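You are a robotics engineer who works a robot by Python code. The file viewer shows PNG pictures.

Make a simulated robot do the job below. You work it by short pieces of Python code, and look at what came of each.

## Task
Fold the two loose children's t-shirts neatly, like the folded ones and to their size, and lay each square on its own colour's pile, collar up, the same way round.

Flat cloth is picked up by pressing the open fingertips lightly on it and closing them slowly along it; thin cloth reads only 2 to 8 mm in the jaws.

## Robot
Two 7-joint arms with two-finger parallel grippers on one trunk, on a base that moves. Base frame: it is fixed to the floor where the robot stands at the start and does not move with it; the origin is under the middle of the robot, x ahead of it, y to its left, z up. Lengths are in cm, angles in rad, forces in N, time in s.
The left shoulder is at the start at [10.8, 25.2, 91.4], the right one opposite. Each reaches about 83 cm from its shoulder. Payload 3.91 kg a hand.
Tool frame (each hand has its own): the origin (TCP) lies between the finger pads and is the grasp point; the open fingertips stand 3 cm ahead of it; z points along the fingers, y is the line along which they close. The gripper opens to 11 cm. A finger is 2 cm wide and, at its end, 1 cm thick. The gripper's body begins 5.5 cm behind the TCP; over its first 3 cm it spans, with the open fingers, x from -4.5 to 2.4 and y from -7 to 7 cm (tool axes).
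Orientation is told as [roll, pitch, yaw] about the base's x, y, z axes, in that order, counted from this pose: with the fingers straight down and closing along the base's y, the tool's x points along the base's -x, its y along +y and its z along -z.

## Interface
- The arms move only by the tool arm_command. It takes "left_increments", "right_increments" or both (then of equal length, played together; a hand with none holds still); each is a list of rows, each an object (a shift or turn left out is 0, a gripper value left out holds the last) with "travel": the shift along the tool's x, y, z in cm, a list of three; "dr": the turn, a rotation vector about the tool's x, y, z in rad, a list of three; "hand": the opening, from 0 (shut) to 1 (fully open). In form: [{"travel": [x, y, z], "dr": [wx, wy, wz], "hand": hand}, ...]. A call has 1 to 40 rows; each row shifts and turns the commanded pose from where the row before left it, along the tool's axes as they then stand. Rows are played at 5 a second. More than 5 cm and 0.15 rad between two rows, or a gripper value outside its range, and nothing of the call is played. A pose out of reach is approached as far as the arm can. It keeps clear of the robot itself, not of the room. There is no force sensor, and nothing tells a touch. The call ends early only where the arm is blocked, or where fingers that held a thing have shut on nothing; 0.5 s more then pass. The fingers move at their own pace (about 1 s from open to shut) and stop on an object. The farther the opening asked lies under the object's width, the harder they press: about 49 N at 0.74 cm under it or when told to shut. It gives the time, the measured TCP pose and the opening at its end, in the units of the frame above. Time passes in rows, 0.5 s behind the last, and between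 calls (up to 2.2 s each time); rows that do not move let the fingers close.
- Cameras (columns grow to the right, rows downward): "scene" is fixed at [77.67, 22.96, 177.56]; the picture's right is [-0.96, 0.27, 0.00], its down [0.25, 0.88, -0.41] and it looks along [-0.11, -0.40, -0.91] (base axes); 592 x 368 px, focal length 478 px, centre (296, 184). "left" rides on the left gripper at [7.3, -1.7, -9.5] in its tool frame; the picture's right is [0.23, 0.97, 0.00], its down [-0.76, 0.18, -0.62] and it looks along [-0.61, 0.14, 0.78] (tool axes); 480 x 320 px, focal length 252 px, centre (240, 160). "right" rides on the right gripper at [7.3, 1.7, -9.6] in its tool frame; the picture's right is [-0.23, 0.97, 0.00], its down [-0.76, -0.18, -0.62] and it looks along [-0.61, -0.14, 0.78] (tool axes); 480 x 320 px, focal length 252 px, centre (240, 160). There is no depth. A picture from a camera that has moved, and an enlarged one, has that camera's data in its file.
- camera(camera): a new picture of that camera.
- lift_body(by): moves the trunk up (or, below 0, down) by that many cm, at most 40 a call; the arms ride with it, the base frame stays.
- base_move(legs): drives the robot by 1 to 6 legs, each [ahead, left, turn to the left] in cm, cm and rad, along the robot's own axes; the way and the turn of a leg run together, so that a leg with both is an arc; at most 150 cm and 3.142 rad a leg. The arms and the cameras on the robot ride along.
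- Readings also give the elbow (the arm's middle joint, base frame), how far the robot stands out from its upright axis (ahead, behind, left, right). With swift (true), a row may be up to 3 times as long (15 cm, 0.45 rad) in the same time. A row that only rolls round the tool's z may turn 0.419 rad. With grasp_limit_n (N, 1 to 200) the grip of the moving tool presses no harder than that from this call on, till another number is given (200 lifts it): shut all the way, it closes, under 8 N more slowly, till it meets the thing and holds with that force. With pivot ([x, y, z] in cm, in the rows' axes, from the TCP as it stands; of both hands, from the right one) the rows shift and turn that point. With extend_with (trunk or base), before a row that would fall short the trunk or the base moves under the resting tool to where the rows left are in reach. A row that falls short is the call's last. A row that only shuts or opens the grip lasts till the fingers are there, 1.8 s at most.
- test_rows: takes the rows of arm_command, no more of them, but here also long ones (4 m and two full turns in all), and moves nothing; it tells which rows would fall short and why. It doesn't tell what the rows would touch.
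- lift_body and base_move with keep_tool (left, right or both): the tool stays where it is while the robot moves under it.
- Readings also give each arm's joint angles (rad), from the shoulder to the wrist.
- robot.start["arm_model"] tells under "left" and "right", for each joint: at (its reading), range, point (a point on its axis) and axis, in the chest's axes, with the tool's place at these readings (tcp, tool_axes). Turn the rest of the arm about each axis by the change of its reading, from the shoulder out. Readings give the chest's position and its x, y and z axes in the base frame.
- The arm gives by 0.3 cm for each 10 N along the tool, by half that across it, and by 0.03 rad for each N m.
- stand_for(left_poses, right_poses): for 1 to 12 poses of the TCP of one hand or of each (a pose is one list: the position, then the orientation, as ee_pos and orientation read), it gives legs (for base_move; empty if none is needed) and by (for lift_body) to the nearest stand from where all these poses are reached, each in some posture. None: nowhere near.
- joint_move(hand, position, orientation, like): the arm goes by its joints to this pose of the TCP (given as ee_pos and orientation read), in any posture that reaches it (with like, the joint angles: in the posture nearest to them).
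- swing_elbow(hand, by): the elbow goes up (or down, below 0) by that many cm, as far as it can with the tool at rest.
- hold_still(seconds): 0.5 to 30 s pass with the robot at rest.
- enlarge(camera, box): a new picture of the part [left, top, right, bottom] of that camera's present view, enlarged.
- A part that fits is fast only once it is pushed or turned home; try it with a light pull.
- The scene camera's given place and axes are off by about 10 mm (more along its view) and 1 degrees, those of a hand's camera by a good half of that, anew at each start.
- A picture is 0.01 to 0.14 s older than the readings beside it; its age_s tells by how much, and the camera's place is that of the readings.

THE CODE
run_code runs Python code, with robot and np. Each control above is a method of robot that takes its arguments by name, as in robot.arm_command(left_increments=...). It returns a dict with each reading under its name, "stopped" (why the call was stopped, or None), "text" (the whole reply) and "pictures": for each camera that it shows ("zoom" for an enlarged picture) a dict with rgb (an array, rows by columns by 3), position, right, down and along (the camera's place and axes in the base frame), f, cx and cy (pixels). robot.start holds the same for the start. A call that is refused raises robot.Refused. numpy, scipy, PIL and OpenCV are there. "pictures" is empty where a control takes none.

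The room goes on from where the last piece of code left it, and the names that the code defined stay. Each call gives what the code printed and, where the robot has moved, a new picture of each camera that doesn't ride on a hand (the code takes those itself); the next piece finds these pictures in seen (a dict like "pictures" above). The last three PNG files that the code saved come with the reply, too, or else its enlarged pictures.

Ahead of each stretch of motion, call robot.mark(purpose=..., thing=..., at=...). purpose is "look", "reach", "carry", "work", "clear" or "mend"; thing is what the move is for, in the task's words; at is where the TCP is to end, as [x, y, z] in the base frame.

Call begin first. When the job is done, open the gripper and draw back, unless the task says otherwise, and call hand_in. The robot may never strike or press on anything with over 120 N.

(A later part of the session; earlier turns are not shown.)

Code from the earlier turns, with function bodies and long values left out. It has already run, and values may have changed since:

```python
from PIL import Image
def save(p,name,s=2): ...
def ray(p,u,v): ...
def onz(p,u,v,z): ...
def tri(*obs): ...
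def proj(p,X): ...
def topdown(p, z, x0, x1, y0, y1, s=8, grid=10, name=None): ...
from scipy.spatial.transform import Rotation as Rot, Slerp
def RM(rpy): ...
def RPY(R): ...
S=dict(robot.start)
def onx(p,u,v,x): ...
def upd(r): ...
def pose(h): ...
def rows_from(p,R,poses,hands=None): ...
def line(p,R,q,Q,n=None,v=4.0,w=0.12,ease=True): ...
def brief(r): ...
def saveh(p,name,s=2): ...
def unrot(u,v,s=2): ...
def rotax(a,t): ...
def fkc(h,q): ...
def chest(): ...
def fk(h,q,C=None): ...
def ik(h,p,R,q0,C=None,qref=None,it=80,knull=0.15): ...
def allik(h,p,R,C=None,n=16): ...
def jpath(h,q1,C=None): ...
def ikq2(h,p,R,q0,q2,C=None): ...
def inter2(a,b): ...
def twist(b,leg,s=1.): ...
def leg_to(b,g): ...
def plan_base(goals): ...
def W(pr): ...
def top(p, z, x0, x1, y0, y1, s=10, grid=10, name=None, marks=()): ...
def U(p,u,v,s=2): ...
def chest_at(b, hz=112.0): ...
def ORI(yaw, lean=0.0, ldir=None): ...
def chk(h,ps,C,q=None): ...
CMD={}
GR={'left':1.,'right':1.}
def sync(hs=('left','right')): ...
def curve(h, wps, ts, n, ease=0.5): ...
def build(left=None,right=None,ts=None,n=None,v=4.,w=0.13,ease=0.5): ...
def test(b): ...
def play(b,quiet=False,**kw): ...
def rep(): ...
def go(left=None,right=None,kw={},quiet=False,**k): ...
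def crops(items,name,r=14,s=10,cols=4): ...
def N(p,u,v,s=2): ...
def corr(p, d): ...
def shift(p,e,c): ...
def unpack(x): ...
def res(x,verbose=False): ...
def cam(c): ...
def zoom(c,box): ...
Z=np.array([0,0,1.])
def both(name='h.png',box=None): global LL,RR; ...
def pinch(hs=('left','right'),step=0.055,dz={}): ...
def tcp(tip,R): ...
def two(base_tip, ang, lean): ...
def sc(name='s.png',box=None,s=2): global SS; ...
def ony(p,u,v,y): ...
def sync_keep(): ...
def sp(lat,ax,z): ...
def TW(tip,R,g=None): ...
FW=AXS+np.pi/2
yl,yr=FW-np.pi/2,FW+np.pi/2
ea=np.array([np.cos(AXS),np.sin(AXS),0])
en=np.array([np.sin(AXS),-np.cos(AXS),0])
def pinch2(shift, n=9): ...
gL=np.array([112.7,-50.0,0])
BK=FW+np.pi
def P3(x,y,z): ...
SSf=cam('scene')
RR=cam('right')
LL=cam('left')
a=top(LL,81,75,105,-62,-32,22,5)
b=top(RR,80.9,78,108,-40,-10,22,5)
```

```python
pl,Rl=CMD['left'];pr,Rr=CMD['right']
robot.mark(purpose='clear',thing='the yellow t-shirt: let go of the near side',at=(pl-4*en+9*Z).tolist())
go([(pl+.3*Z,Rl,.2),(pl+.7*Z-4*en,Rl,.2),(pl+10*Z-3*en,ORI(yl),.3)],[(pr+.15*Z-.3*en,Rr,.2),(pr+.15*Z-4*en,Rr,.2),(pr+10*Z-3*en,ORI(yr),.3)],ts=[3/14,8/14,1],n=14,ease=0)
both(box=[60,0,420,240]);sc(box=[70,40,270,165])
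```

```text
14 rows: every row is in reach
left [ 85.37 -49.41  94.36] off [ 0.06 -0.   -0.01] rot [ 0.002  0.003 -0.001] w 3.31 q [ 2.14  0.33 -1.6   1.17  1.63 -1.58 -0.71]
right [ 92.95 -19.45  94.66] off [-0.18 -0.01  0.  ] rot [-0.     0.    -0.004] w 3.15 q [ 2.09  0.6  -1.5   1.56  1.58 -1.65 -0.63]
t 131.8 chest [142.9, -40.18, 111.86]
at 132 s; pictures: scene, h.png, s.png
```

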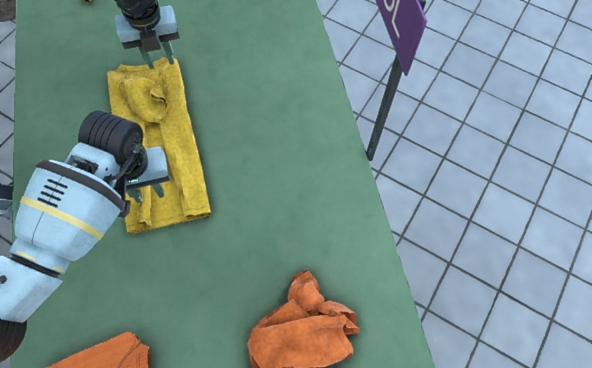

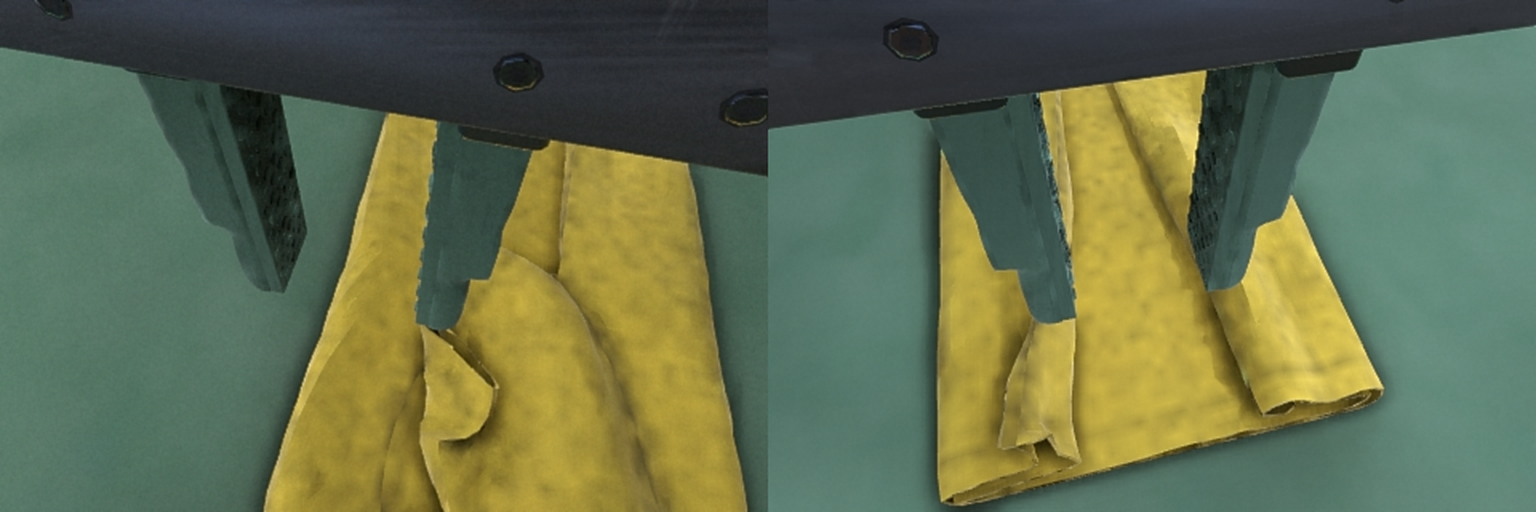

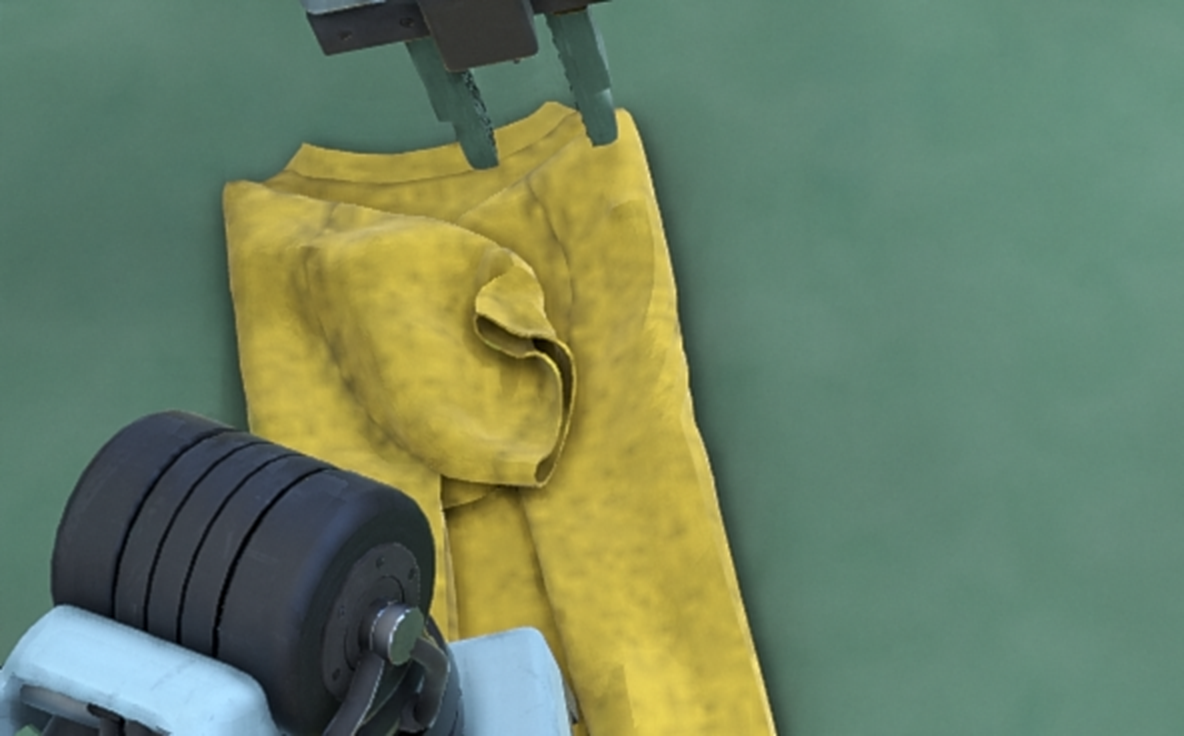

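```python
yF=FW-np.pi; yN=FW   # far (left) hand with its camera outward, near (right) hand with its camera toward me
def OR2(yaw,side,back):
    # side: fingertips swung toward +ea; back: fingertips swung away from the robot
    R=ORI(yaw,back,FW)
    return Rot.from_rotvec(np.cross([0,0,-1],ea)*side).as_matrix()@R
def hempath(bL,bR):
    ys=[(-20,87,0),(-20,80.5,0),(-22,80.5,0),(-30,90,0),(-39,97,.2),(-48,91,.45),(-56,83,.6)]
    L=[TW(P3(85.3+(y+20)*.02,y,z),OR2(yF,s,bL)) for y,z,s in ys]
    R=[TW(P3(99.3+(y+20)*.02,y-.2,z+.6),OR2(yN,s,bR)) for y,z,s in ys]
    return L,R
def longtest(L,R):
    kw={}
    for h,x in(('left',L),('right',R)):
        if x: kw[h+'_increments']=rows_from(*CMD[h],[(w[0],w[1]) for w in x])
    print(robot.test_rows(**kw)['text'])
for bL,bR in[(0,.3),(0,.15),(.1,.4)]:
    L,R=hempath(bL,bR);print(bL,bR);longtest(L,R)
L,R=hempath(0,.3);chk('left',[w[:2] for w in L],None);chk('right',[w[:2] for w in R],None);
```

```text
0 0.3
left hand would fall short: row 1, 2, 3, 4 (row 1: the arm would meet the robot's body; short by 12.4 cm and 0.663 rad; another posture of the arm reaches the last pose; with extend_with the robot looks for a place from which the rows are in reach)
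right hand would fall short: row 6, 7 (row 6: the arm would meet the robot's body; short by 2.9 cm and 0.07 rad; no clear posture reaches the last pose from here; it does with the base 0.0 cm ahead and 20.0 to the left; with extend_with the robot looks for a place from which the rows are in reach)
0 0.15
left hand would fall short: row 1, 2, 3, 4 (row 1: the arm would meet the robot's body; short by 12.4 cm and 0.663 rad; another posture of the arm reaches the last pose; with extend_with the robot looks for a place from which the rows are in reach)
right hand would fall short: row 6, 7 (row 6: the arm would meet the robot's body; short by 3.9 cm and 0.087 rad; no clear posture reaches the last pose from here; it does with the base 14.1 cm ahead and 14.1 to the left; with extend_with the robot looks for a place from which the rows are in reach)
0.1 0.4
left hand would fall short: row 1, 2, 3, 4 (row 1: the arm would meet the robot's body; short by 11.2 cm and 0.593 rad; another posture of the arm reaches the last pose; with extend_with the robot looks for a place from which the rows are in reach)
right hand would fall short: row 6, 7 (row 6: the arm would meet the robot's body; short by 1.9 cm and 0.035 rad; no clear posture reaches the last pose from here; it does with the base 0.0 cm ahead and 20.0 to the left; with extend_with the robot looks for a place from which the rows are in reach)
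left [ 85. -20.  90.] [ 2.03 -0.3  -1.53  0.38  1.48 -1.52 -2.26] err 12.7 0.18 mrg 0.1 elb [110. -51. 110.]
left [ 85. -20.  84.] [ 1.91 -0.29 -1.52  0.38  1.37 -1.45 -2.26] err 13.4 0.18 mrg 0.11 elb [110. -51. 106.]
left [ 85. -22.  84.] [ 1.9  -0.3  -1.47  0.38  1.33 -1.46 -2.28] err 11.3 0.15 mrg 0.11 elb [110. -51. 106.]
left [ 85. -30.  93.] [ 2.09 -0.39 -1.32  0.05  1.33 -1.59 -2.57] err 6.8 0.1 mrg 0.01 elb [111. -48. 112.]
left [ 85. -40. 100.] [ 2.96 -0.39 -1.19  0.04  1.48 -1.68 -2.99] err 43.2 0.81 mrg 0.01 elb [123. -49. 134.]
left [ 85. -49.  94.] [ 2.96 -0.39 -1.12  0.04  1.56 -1.73 -2.99] err 51.9 0.8 mrg 0.01 elb [123. -49. 135.]
left [ 85. -58.  85.] [ 2.96 -0.39 -1.11  0.04  1.57 -1.74 -2.99] err 62.6 0.83 mrg 0.01 elb [123. -49. 135.]
right [100. -20.  90.] [ 2.01  0.79 -1.56  2.1   1.22 -1.48  1.3 ] err 0.0 0.0 mrg 0.41 elb [118.   8. 109.]
right [100. -20.  84.] [ 1.83  0.78 -1.56  2.06  1.05 -1.42  1.29] err 0.0 0.0 mrg 0.45 elb [119.   8. 105.]
right [100. -22.  84.] [ 1.84  0.72 -1.57  2.05  1.05 -1.44  1.33] err 0.0 0.0 mrg 0.47 elb [117.   6. 105.]
right [100. -30.  93.] [ 2.15  0.49 -1.62  1.99  1.32 -1.5   1.48] err 0.0 0.0 mrg 0.51 elb [112.  -0. 113.]
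right [100. -40. 100.] [ 2.39  0.09 -1.69  1.67  1.56 -1.64  1.49] err 0.0 0.0 mrg 0.37 elb [111. -13. 121.]
right [100. -49.  94.] [ 2.26 -0.36 -1.79  1.17  1.49 -1.78  1.39] err 0.0 0.0 mrg 0.04 elb [112. -28. 116.]
right [ 99. -58.  86.] [ 1.83 -0.39 -1.64  0.57  0.91 -1.94  1.14] err 21.1 0.35 mrg 0.01 elb [113. -29. 104.]
at 132 s; pictures: scene
```

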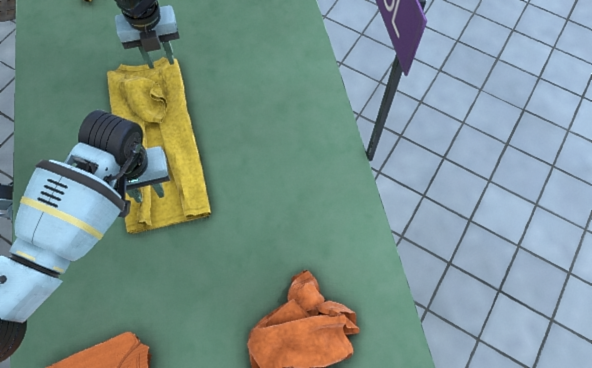

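```python
SSz=SS
print('curl',tri(N(SSz,478,318),(LL,480-497/1.6,320-387/1.6)),tri(N(SSz,543,487),(LL,480-430/1.6,320-325/1.6)))
a=top(SSz,81.5,78,104,-66,-34,22,5);b=top(LL,81.5,78,104,-66,-34,22,5);Image.fromarray(np.hstack([a,b])).save('t1.png')
def slide_wps(c0,c1,dth,pts,n=6):
    # pts: {hand:(pos,yaw)}; rigid motion of the cloth from centre c0 to c1, turned by dth
    out={h:[] for h in pts}
    for s in np.linspace(0,1,n+1)[1:]:
        Rz=Rot.from_euler('z',dth*s).as_matrix();c=c0+(c1-c0)*s
        for h,(p,y) in pts.items(): out[h].append((c+Rz@(p-c0),ORI(y+dth*s)))
    return out
c0=P3(91.5,-39,0);c1=P3(97.3,-38.5,0);dth=np.deg2rad(-3-88.6)
pts={'left':(P3(90,-50,83.4),FW),'right':(P3(92.3,-26,83.5),FW+np.pi)}
sw=slide_wps(c0,c1,dth,pts)
pre={h:[(pts[h][0]+8*Z,ORI(pts[h][1])),(pts[h][0],ORI(pts[h][1]))] for h in pts}
longtest(pre['left']+sw['left'],pre['right']+sw['right']);print(sw['left'][-1][0],sw['right'][-1][0])
```

```text
curl (array([ 90.18, -48.69,  82.91]), [0.03, 0.03]) (array([ 88.56, -44.2 ,  77.25]), [1.18, 1.18])
every row is in reach
[ 86.34617119 -36.6934468   83.4       ] [110.27259418 -39.6626694   83.5       ]
at 132 s; pictures: scene, t1.png
```

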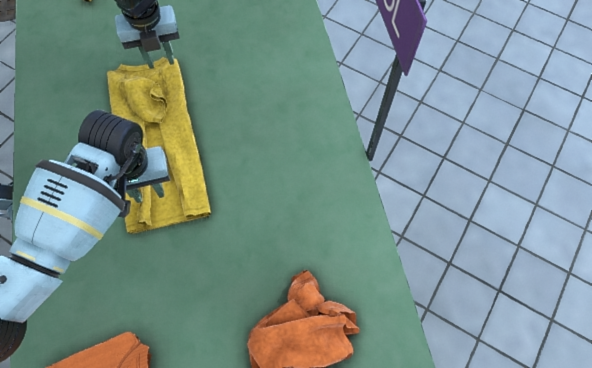

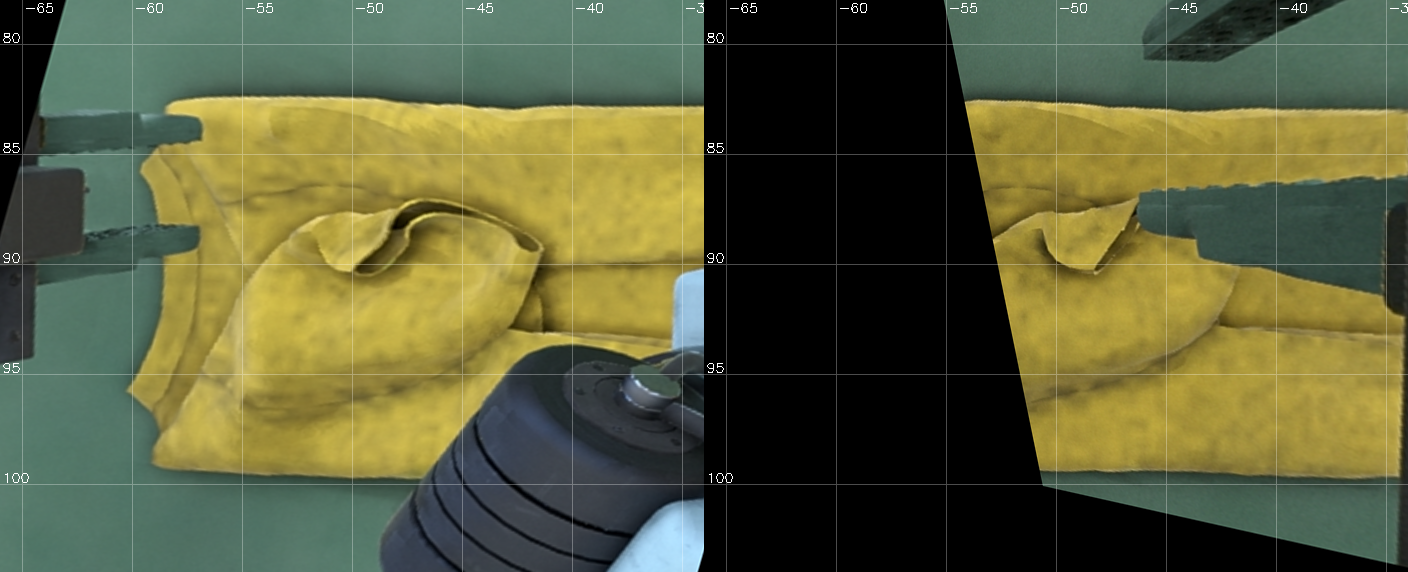

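```python
pts={'left':(P3(88.9,-48,83.45),FW),'right':(P3(92.3,-26,83.55),FW+np.pi)}
robot.mark(purpose='reach',thing='the yellow t-shirt: press on it to slide it round',at=pts['left'][0].tolist())
go(*[[(pts[h][0]+4.5*Z,ORI(pts[h][1]),0.),(pts[h][0],ORI(pts[h][1]))] for h in('left','right')],ts=[.72,1],n=19,ease=.3)
both(box=[60,0,420,240])
```

```text
19 rows: every row is in reach
left [ 88.96 -47.93  83.69] off [0.06 0.07 0.24] rot [ 0.     0.002 -0.002] w 0.0 q [ 2.01  0.35 -1.71  1.31  1.55 -1.39  1.  ]
right [ 92.18 -26.02  83.93] off [-0.12 -0.02  0.38] rot [-0.002  0.003  0.   ] w 0.0 q [ 1.95  0.42 -1.61  1.44  1.46 -1.46 -2.14]
t 136.0 chest [142.98, -40.17, 111.84]
at 136 s; pictures: scene, h.png
```

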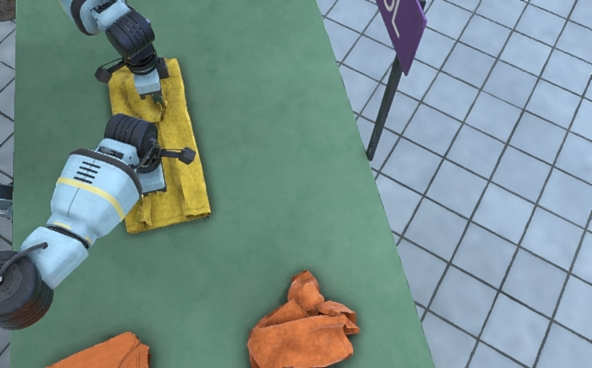

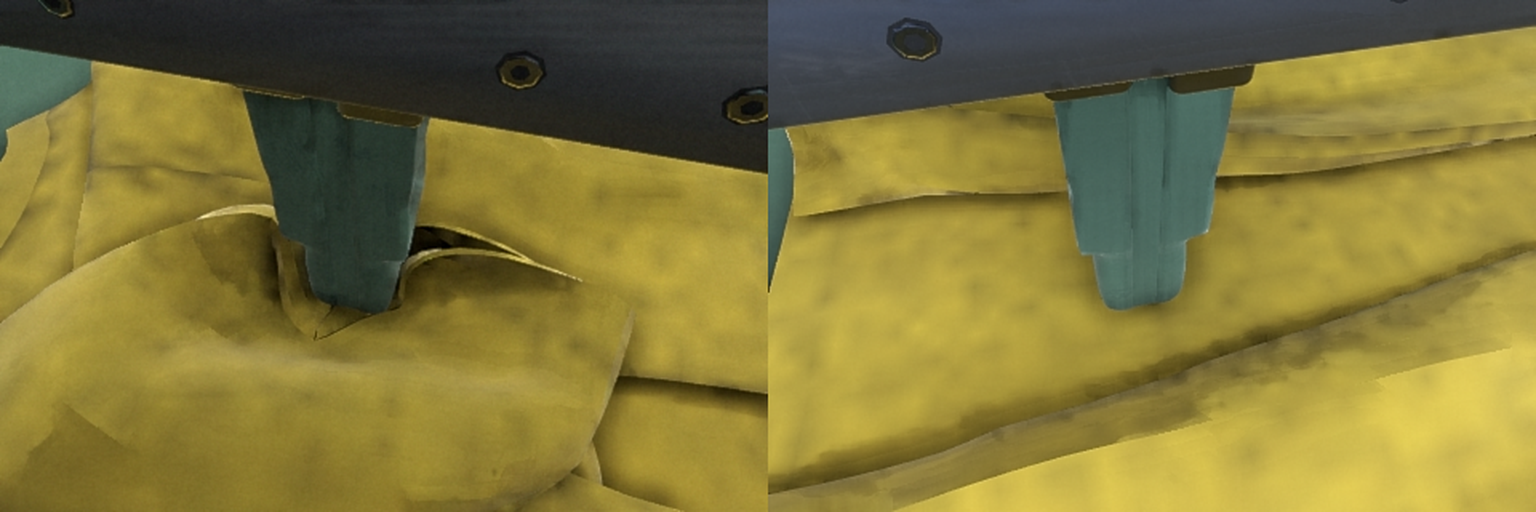

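```python
c1=P3(97.0,-39,0)
sw=slide_wps(c0,c1,dth,pts,n=8)
robot.mark(purpose='work',thing='the yellow t-shirt: slide it round for the last fold',at=sw['left'][-1][0].tolist())
go(sw['left'],sw['right'],ts=np.linspace(0,1,9)[1:],n=20,ease=.4)
both();SSf=cam('scene');top(SSf,80.7,68,125,-70,-10,12,5,name='t1.png');
```

```text
20 rows: every row is in reach
left [ 88.05 -36.17  83.74] off [-0.03 -0.02  0.29] rot [-0.005  0.    -0.002] w 0.0 q [ 1.98 -0.02 -1.68  0.92  1.55 -1.43 -0.63]
right [109.84 -40.05  83.78] off [-0.13  0.11  0.23] rot [0.    0.002 0.001] w 0.0 q [ 1.81  0.21 -1.56  1.9   1.31 -1.61  0.12]
t 140.4 chest [142.97, -40.16, 111.92]
at 140 s; pictures: scene, h.png, t1.png
```

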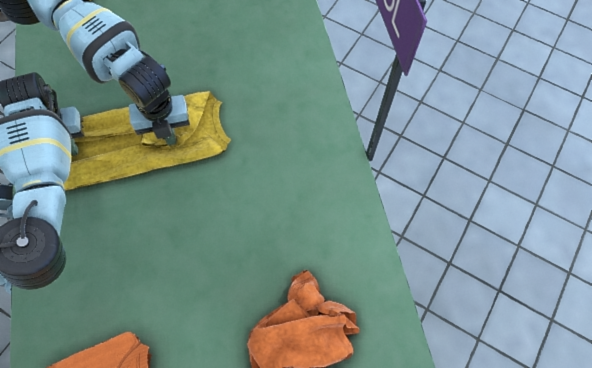

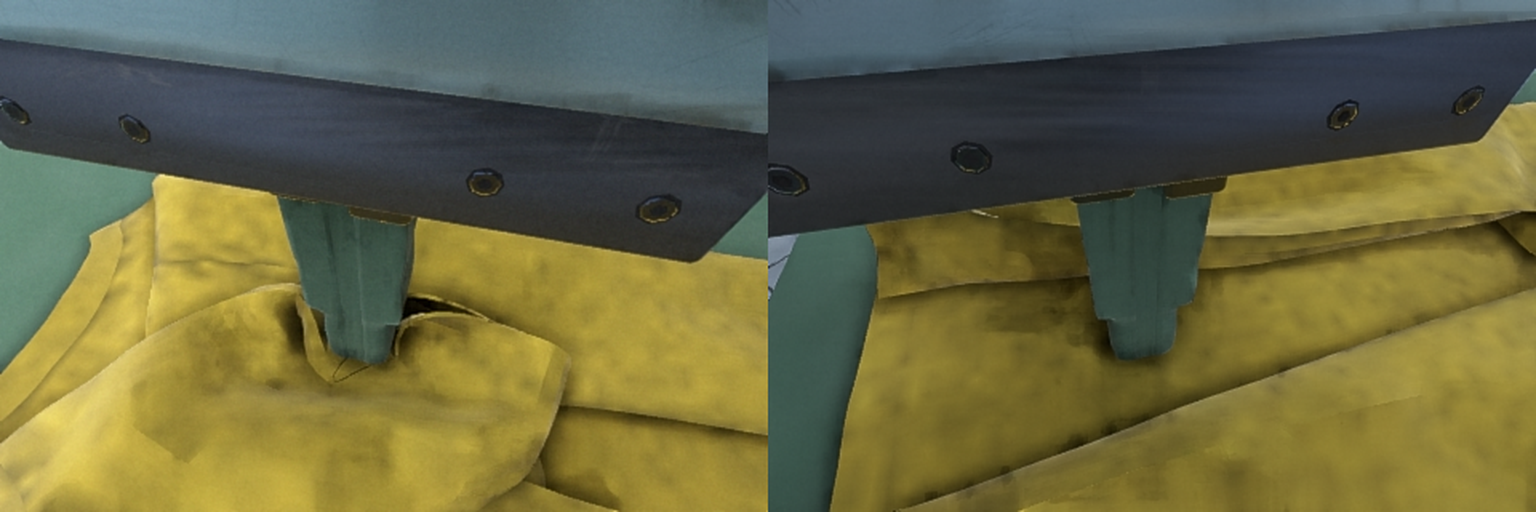

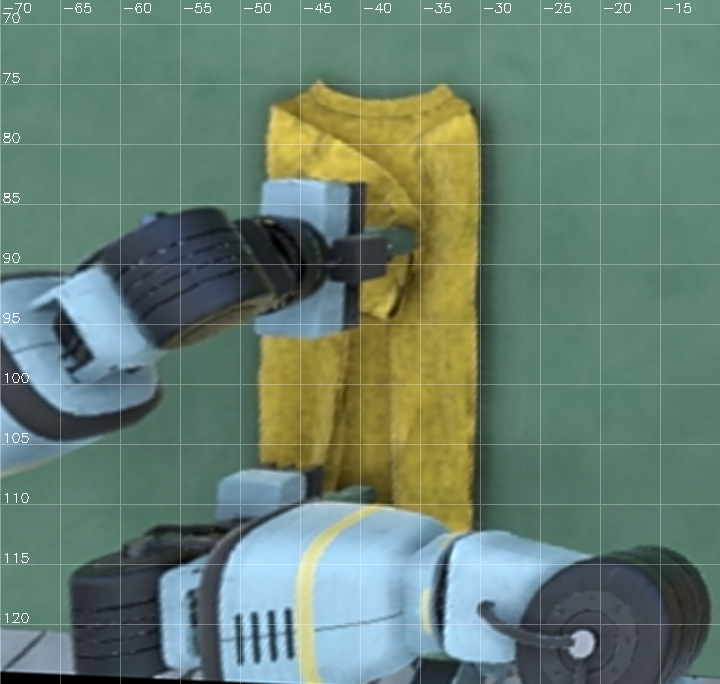

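```python
AXS=np.deg2rad(-2.0);FW=AXS+np.pi;BK=AXS;yl,yr=FW-np.pi/2,FW+np.pi/2
ea=np.array([np.cos(AXS),np.sin(AXS),0]);er=np.array([-np.sin(AXS),np.cos(AXS),0])  # toward the hem; to my right
O=P3(75,-38.8,0)
def sp(ax,lat,z): return O+lat*er+ax*ea+z*Z
def both_w(seq,hw=7.,dz=.6):
    return [TW(sp(a,-hw,z),ORI(yl,l,BK),g) for a,z,l,g in seq],[TW(sp(a,hw,z+dz),ORI(yr,l,BK),g) for a,z,l,g in seq]
L,R=both_w([(41,88,0,None),(41,80.5,0,None),(39,80.5,0,None),(31,90,0,None),(22,97,0,None),(13,91,0,None),(5.5,83,0,None),(2,83,0,None)])
pl,pr=CMD['left'][0],CMD['right'][0]
L0=[(pl+7*Z,ORI(yl)),(P3(100,-48,91),ORI(yl))];R0_=[(pr+7*Z,ORI(yr)),(P3(114,-33,91),ORI(yr))]
longtest(L0+L,R0_+R)
```

```text
left hand would fall short: row 10 (row 10: the arm is stretched; short by 2.1 cm and 0.0 rad; the last pose is in reach with the trunk moved by -15.0 cm; with extend_with the robot looks for a place from which the rows are in reach)
right hand would fall short: row 10 (row 10: the arm is stretched; short by 3.6 cm and 0.0 rad; no clear posture reaches the last pose from here; it does with the base 7.1 cm ahead and 7.1 to the left; with extend_with the robot looks for a place from which the rows are in reach)
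at 140 s; pictures: scene
```

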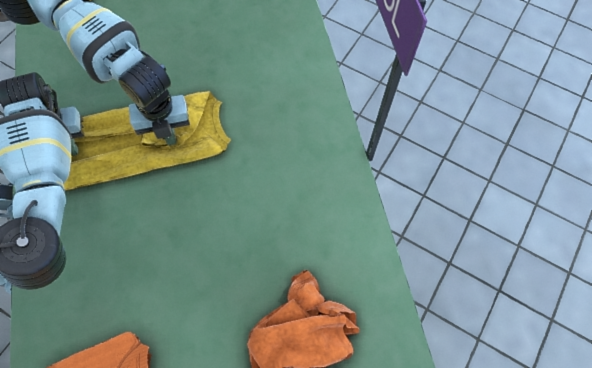

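```python
print(CMD['left'][0].round(1),CMD['right'][0].round(1),S['clock'])
if CMD['left'][0][2]<85:
    pl,pr=CMD['left'][0],CMD['right'][0]
    robot.mark(purpose='reach',thing='the yellow t-shirt: hem corners',at=sp(41,-7,89).tolist())
    go([(pl+6*Z+1*ea-1*er,ORI(yl),0),(P3(101,-47,91),ORI(yl),.37),(sp(41,-7,89),ORI(yl))],
       [(pr+5*Z+1*er,ORI(yr),0),(P3(114,-34,90),ORI(yr),.37),(sp(41,7,89.5),ORI(yr))],v=3.5)
both()
a=top(LL,80.8,103,125,-56,-26,22,5);b=top(RR,80.8,103,125,-54,-24,22,5);Image.fromarray(np.hstack([a,b])).save('t2.png')
SSf=zoom('scene',[20,50,260,200]);top(SSf,80.8,70,122,-56,-22,16,5,name='t1.png');
```

```text
[ 88.1 -36.1  83.4] [110.  -40.2  83.6] 140.4
16 rows: every row is in reach
left [115.75 -47.25  89.02] off [ 0.02 -0.02  0.02] rot [ 0.005 -0.    -0.002] w 3.95 q [ 2.11  0.51 -1.71  2.36  1.5  -1.46  0.3 ]
right [116.04 -33.18  89.45] off [-0.18  0.06 -0.05] rot [-0.002 -0.004 -0.002] w 3.9 q [ 1.88  0.41 -1.47  2.28  1.44 -1.7   0.27]
t 144.1 chest [142.87, -40.17, 111.82]
at 144 s; pictures: scene, h.png, t2.png, t1.png
```

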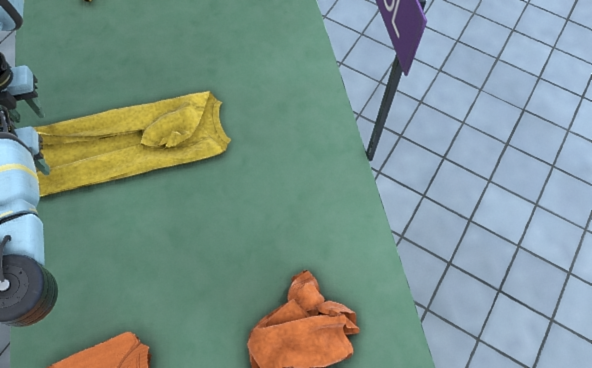

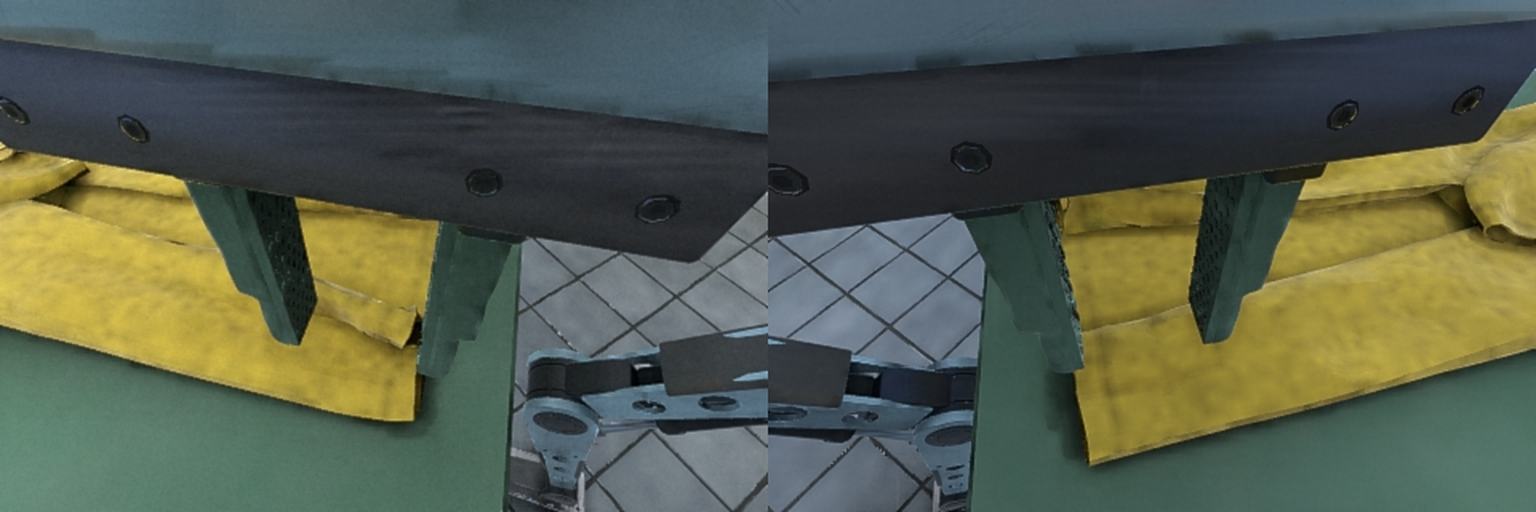

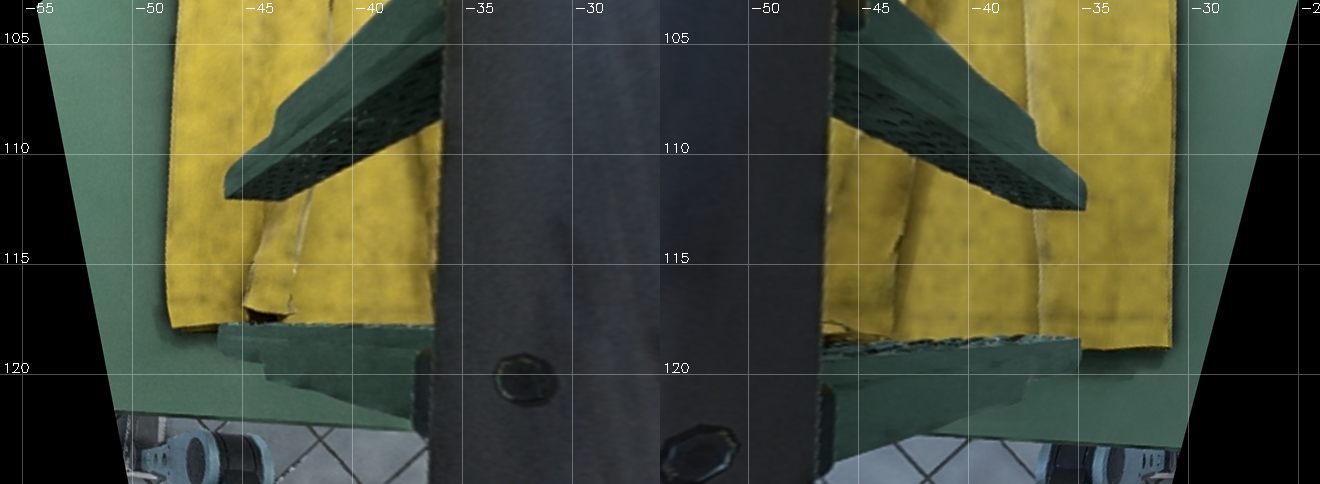

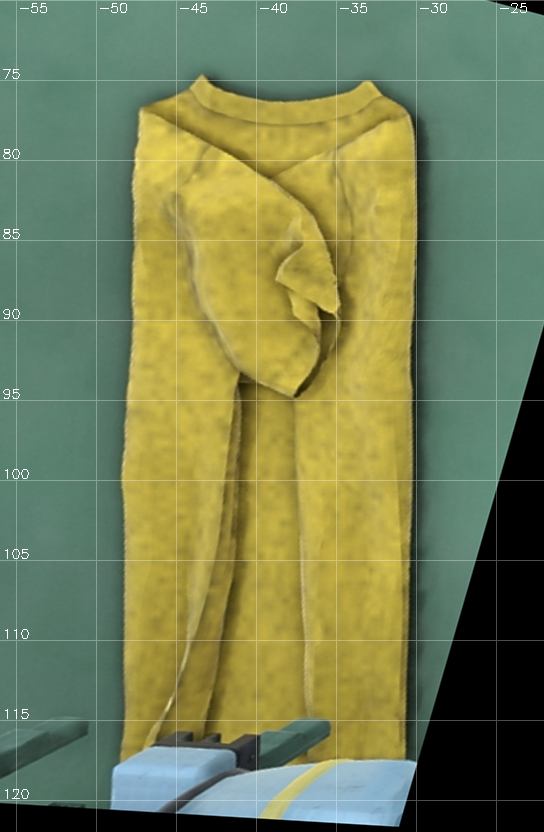

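```python
AXS=np.deg2rad(-1.5);FW=AXS+np.pi;BK=AXS;yl,yr=FW-np.pi/2,FW+np.pi/2
ea=np.array([np.cos(AXS),np.sin(AXS),0]);er=np.array([-np.sin(AXS),np.cos(AXS),0])
gL=P3(115.3,-46.7,0);gR=P3(116.1,-32.5,0)
if GR['left']>.2 and CMD['left'][0][2]>86:
    robot.mark(purpose='reach',thing='the yellow t-shirt: hem corners',at=(gL+83*Z).tolist())
    go([(gL+85*Z,ORI(yl)),(gL+83.05*Z,ORI(yl))],[(gR+85.5*Z,ORI(yr)),(gR+83.65*Z,ORI(yr))],ts=[.5,1],n=7)
offs=[pose(h)[0][2]-CMD[h][0][2] for h in('left','right')]
if all(.12<o<.55 for o in offs):
    robot.mark(purpose='work',thing='the yellow t-shirt: pinch the hem corners',at=(gL-1.8*ea+83*Z).tolist())
    pinch2({'left':-1.8*ea,'right':-1.8*ea})
both(box=[100,0,400,200])
```

```text
7 rows: every row is in reach
left [115.35 -46.64  83.31] off [0.05 0.06 0.26] rot [-0.002  0.005 -0.004] w 3.95 q [ 2.01  0.47 -1.82  2.29  1.34 -1.4   0.3 ]
right [115.94 -32.53  83.94] off [-0.16 -0.03  0.29] rot [-0.004  0.    -0.002] w 3.9 q [ 1.79  0.44 -1.58  2.26  1.28 -1.63  0.21]
t 145.8 chest [142.96, -40.19, 111.86]
left [113.72 -46.57  83.3 ] off [0.22 0.08 0.25] rot [ 0.005 -0.002 -0.004] w 0.72 q [ 2.02  0.48 -1.81  2.24  1.36 -1.39  0.24]
right [114.33 -32.51  83.95] off [ 0.03 -0.06  0.3 ] rot [-0.002  0.001  0.002] w 0.55 q [ 1.8   0.45 -1.57  2.21  1.29 -1.62  0.16]
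t 153.0 chest [143.0, -40.19, 111.85]
at 153 s; pictures: scene, h.png
```

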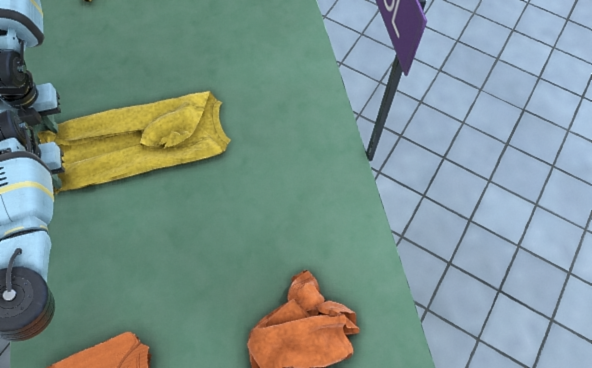

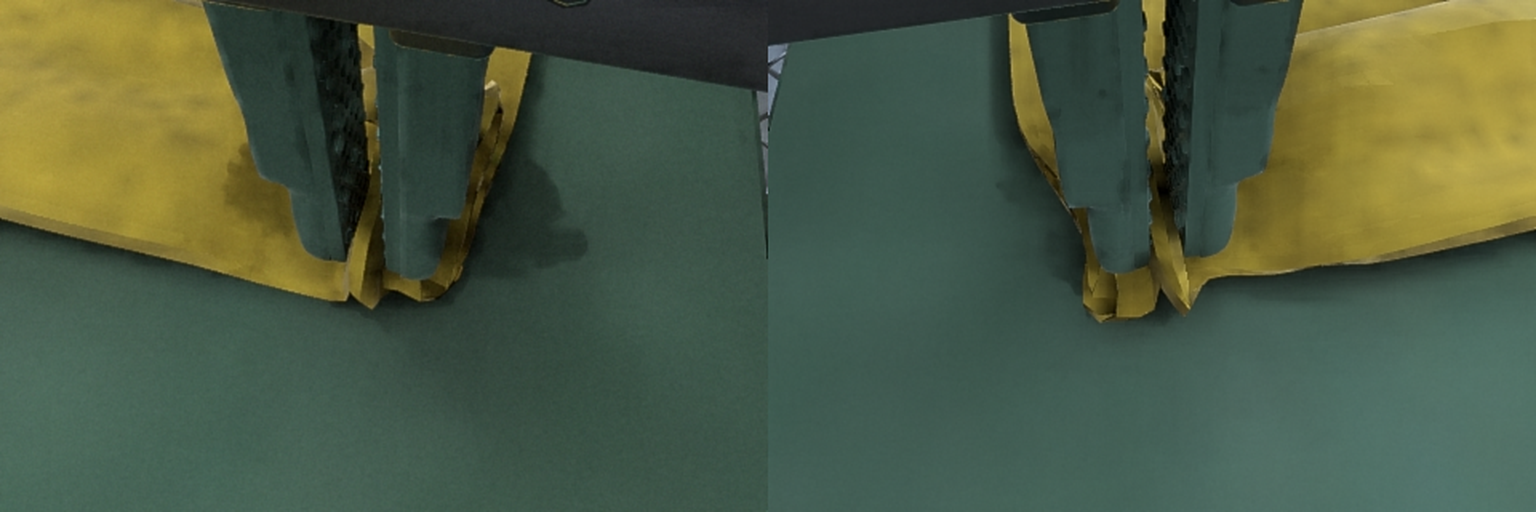

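```python
if CMD['left'][0][0]>112:
    robot.mark(purpose='work',thing='the yellow t-shirt: fold the hem up to the shoulders',at=[78.5,-45.9,85])
    r=go([TW(P3(109,-46.5,86.5),ORI(yl,.05,BK)),TW(P3(102,-46.4,93.3),ORI(yl,.15,BK))],[TW(P3(109.7,-32.4,87.1),ORI(yr,.05,BK)),TW(P3(102.5,-32.25,93.9),ORI(yr,.15,BK))],v=3)
    if r:
        b0=np.array(S['robot x, y, heading']);r=upd(robot.base_move(legs=[leg_to(b0,[b0[0]-12,b0[1]+.3,b0[2]])]));sync();brief(r)
SSf=zoom('scene',[20,50,260,200]);top(SSf,80.8,70,122,-56,-22,16,5,name='t1.png');both()
```

```text
8 rows: every row is in reach
left [101.63 -46.28  96.33] off [0.08 0.11 0.06] rot [-0.002  0.004 -0.001] w 0.7 q [ 2.2   0.46 -1.59  1.76  1.83 -1.62 -0.24]
right [101.94 -32.24  96.85] off [-0.11 -0.   -0.02] rot [ 0.     0.002 -0.   ] w 0.51 q [ 2.08  0.37 -1.43  1.7   1.74 -1.75 -0.25]
t 155.1 chest [142.84, -40.16, 111.76]
t 156.7 stopped None
  left [89.83, -45.98, 96.25] [-0.146, 0.003, 1.543] w 0.7 q [2.203, 0.457, -1.595, 1.765, 1.826, -1.616, -0.236] elb [96.51, -75.29, 114.5]
  right [90.18, -31.9, 96.75] [0.148, 0.0, -1.598] w 0.51 q [2.079, 0.37, -1.426, 1.698, 1.733, -1.751, -0.246] elb [99.21, -3.6, 111.2]
  base [136.35, -39.83, 3.086] chest [131.06, -39.86, 111.77] [-0.8714, 0.0466, -0.4884] trunk [-37.2, 14.2] out [54.0, 30.0, 43.0, 41.0]
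at 157 s; pictures: scene, t1.png, h.png
```

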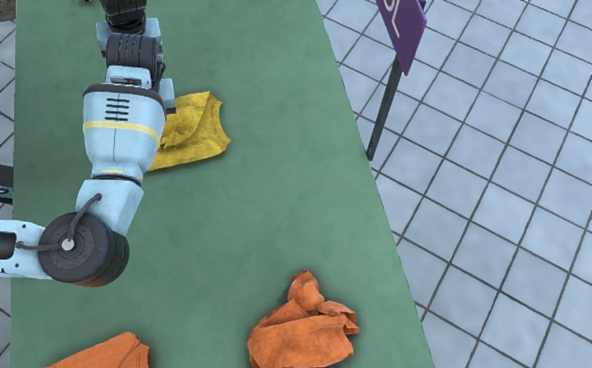

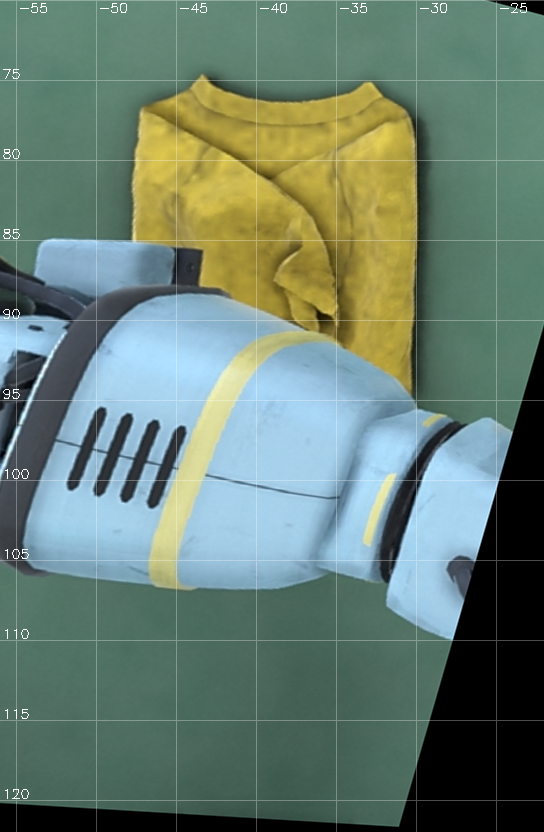

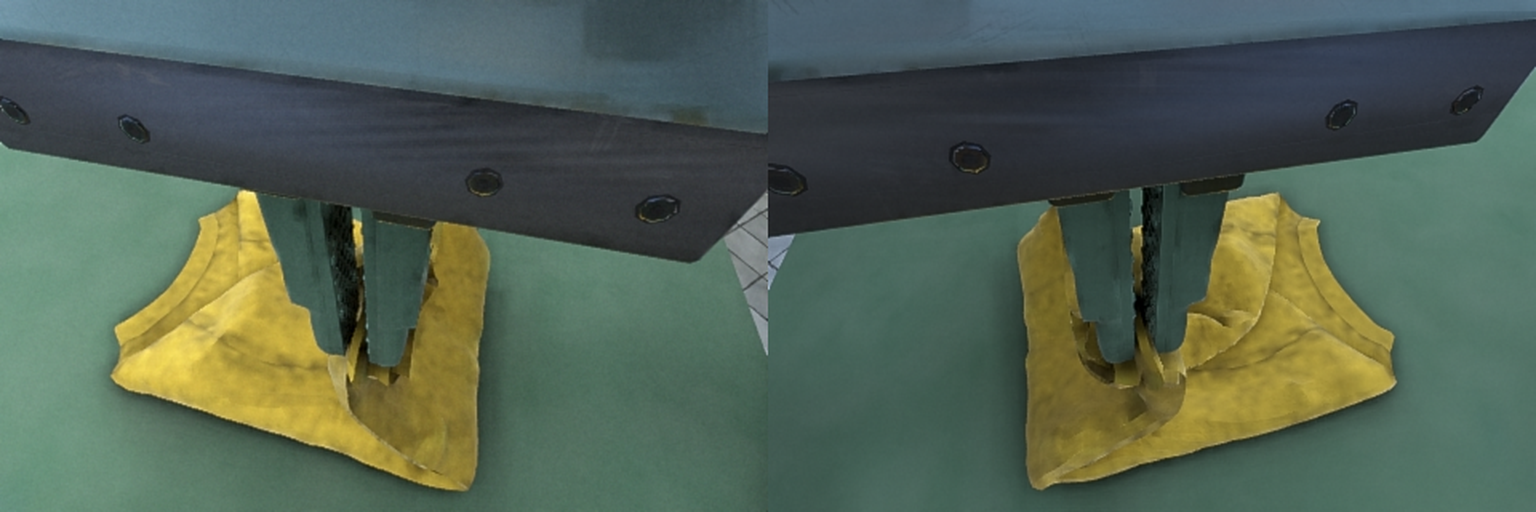

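```python
for ln in(.45,.35,.25):
    b=build([TW(P3(84,-45.9,88),ORI(yl,(ln+.15)/2,BK)),TW(P3(80.2,-45.8,82.2),ORI(yl,ln,BK))],[TW(P3(84.3,-31.8,88.6),ORI(yr,(ln+.15)/2,BK)),TW(P3(80.4,-31.7,82.8),ORI(yr,ln,BK))],v=2.5)
    if test(b): print(ln);play(b);break
both()
a=top(LL,81.2,70,102,-54,-26,20,5);b_=top(RR,81.2,70,102,-52,-24,20,5);Image.fromarray(np.hstack([a,b_])).save('t2.png')
```

```text
8 rows: every row is in reach
0.45
left [ 79.02 -45.77  84.97] off [ 0.12 -0.    0.07] rot [ 0.002 -0.     0.   ] w 0.68 q [ 1.97  0.12 -1.66  0.82  1.86 -1.75 -0.84]
right [ 79.16 -31.74  85.54] off [ 0.06 -0.07  0.04] rot [ 0.002 -0.    -0.   ] w 0.51 q [ 1.92 -0.02 -1.51  0.63  1.69 -1.85 -0.92]
t 159.2 chest [131.16, -39.87, 111.78]
at 160 s; pictures: scene, h.png, t2.png
```

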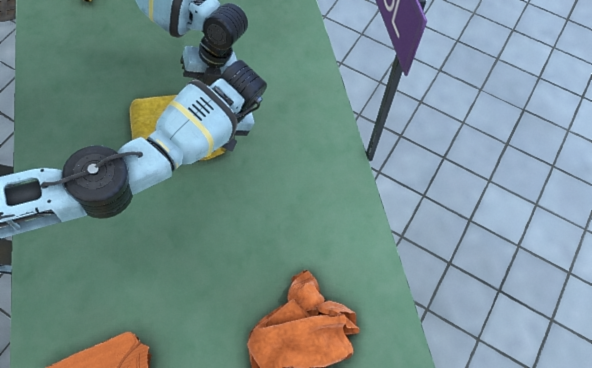

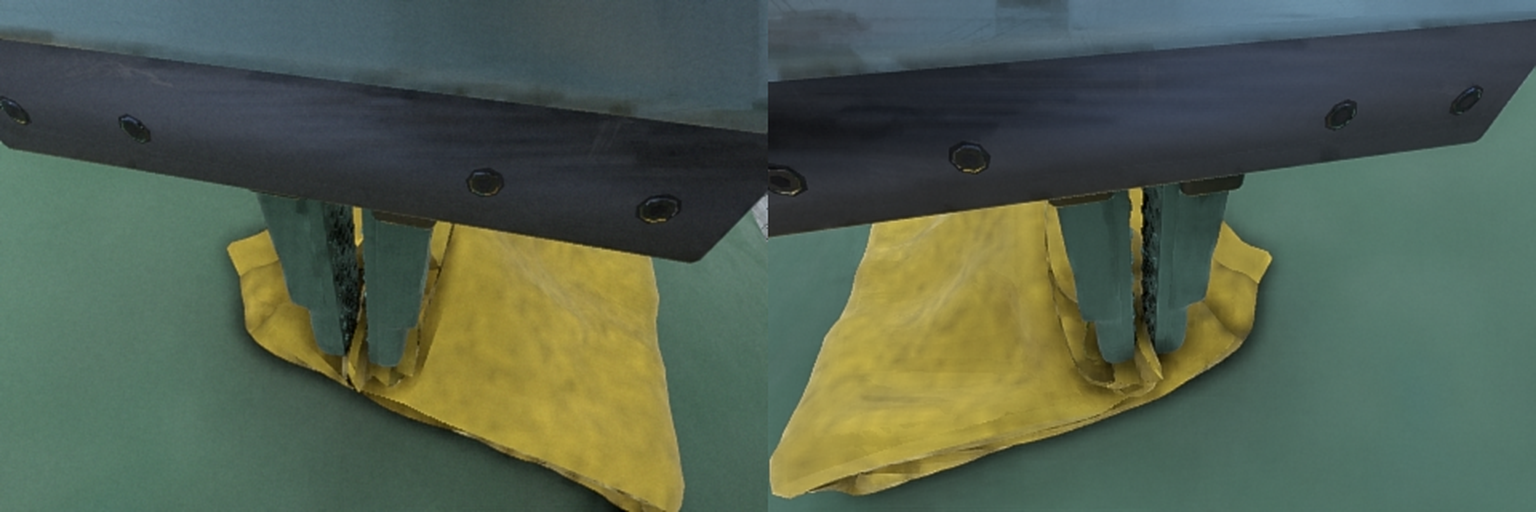

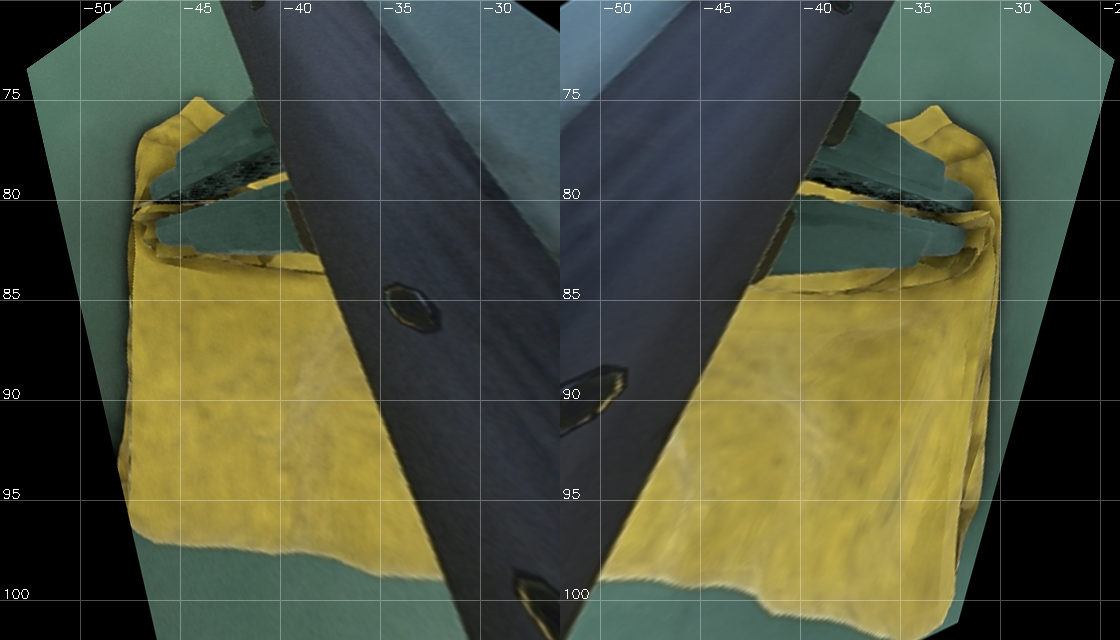

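```python
sc(box=[110,75,250,162]);top(SS,81.5,70,102,-54,-22,22,5,name='t1.png');
for z in(81,82,83,84): print(z,onz(LL,480-683/1.6,320-500/1.6,z).round(1),onz(RR,480-(775-768)/1.6,320-490/1.6,z).round(1))
```

```text
81 [ 97.1 -46.8  81. ] [101.5 -33.1  81. ]
82 [ 95.6 -47.2  82. ] [ 99.6 -32.5  82. ]
83 [ 94.1 -47.6  83. ] [ 97.7 -31.9  83. ]
84 [ 92.5 -48.   84. ] [ 95.9 -31.4  84. ]
at 163 s; pictures: s.png, t1.png
```

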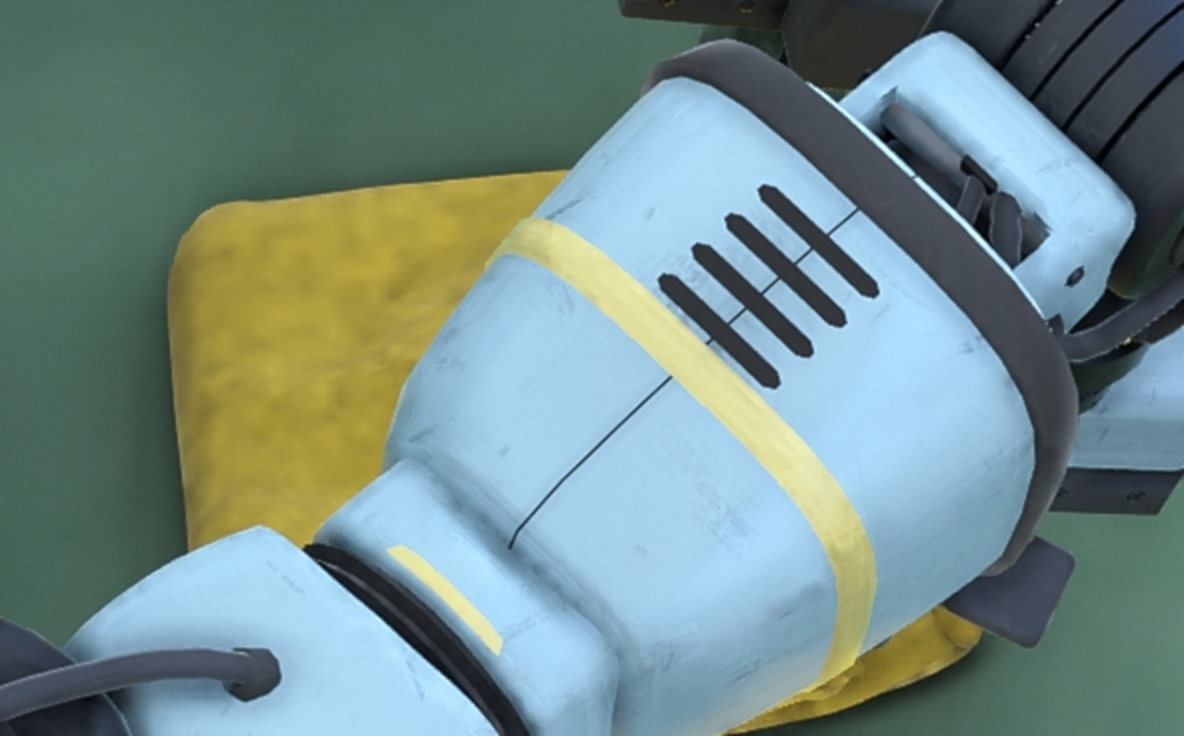

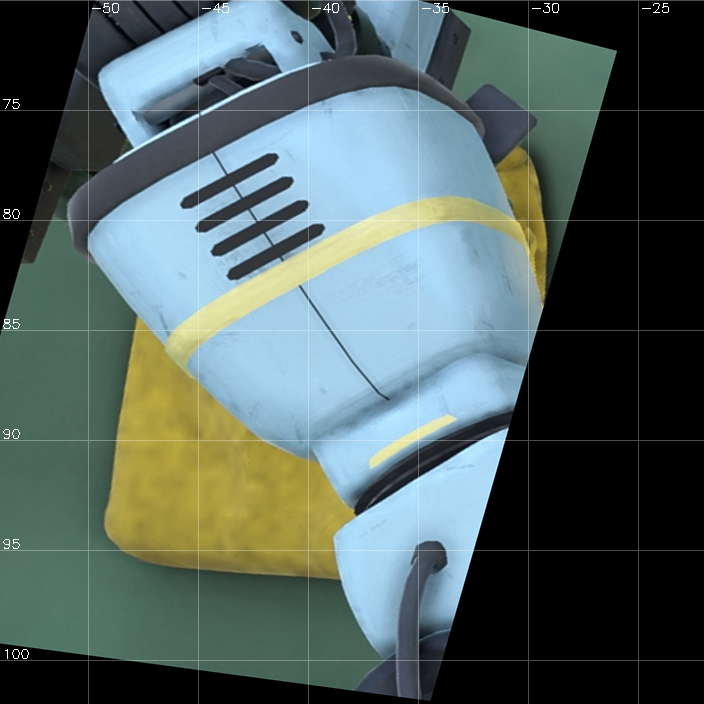

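```python
tl=CMD['left'][0]+3*CMD['left'][1][:,2];tr=CMD['right'][0]+3*CMD['right'][1][:,2]
def rel(t,y,z0):
    return [TW(t+.2*Z,ORI(y,.45,BK),.2),TW(t+.3*Z-3*ea,ORI(y,.25,BK),.2),TW(t+2.5*Z-2.2*ea,ORI(y,.1,BK),0.),TW(P3(t[0]-.2,t[1],z0+2),ORI(y),0.),TW(P3(t[0]-.2,t[1],z0),ORI(y),0.)]
L=rel(tl,yl,80.6);R=rel(tr,yr,81.3)
longtest(L+[(L[-1][0]+30*ea,L[-1][1])],R+[(R[-1][0]+30*ea,R[-1][1])])
b=build(L,R,ts=np.array([3,8,11,14,18])/18,n=18,ease=0)
if test(b):
    robot.mark(purpose='work',thing='the yellow t-shirt: lay the hem flat and press on it',at=L[-1][0].tolist())
    play(b);both()
```

```text
every row is in reach
18 rows: every row is in reach
left [ 80.08 -45.75  84.05] off [0.08 0.05 0.45] rot [ 0.001 -0.    -0.002] w 0.0 q [ 2.03  0.35 -1.73  1.43  1.55 -1.39 -0.46]
right [ 80.25 -31.77  84.64] off [ 0.05 -0.07  0.34] rot [-0.002 -0.002 -0.003] w 0.0 q [ 1.94  0.26 -1.58  1.34  1.46 -1.49 -0.51]
t 169.0 chest [131.21, -39.88, 111.77]
at 170 s; pictures: scene, h.png
```

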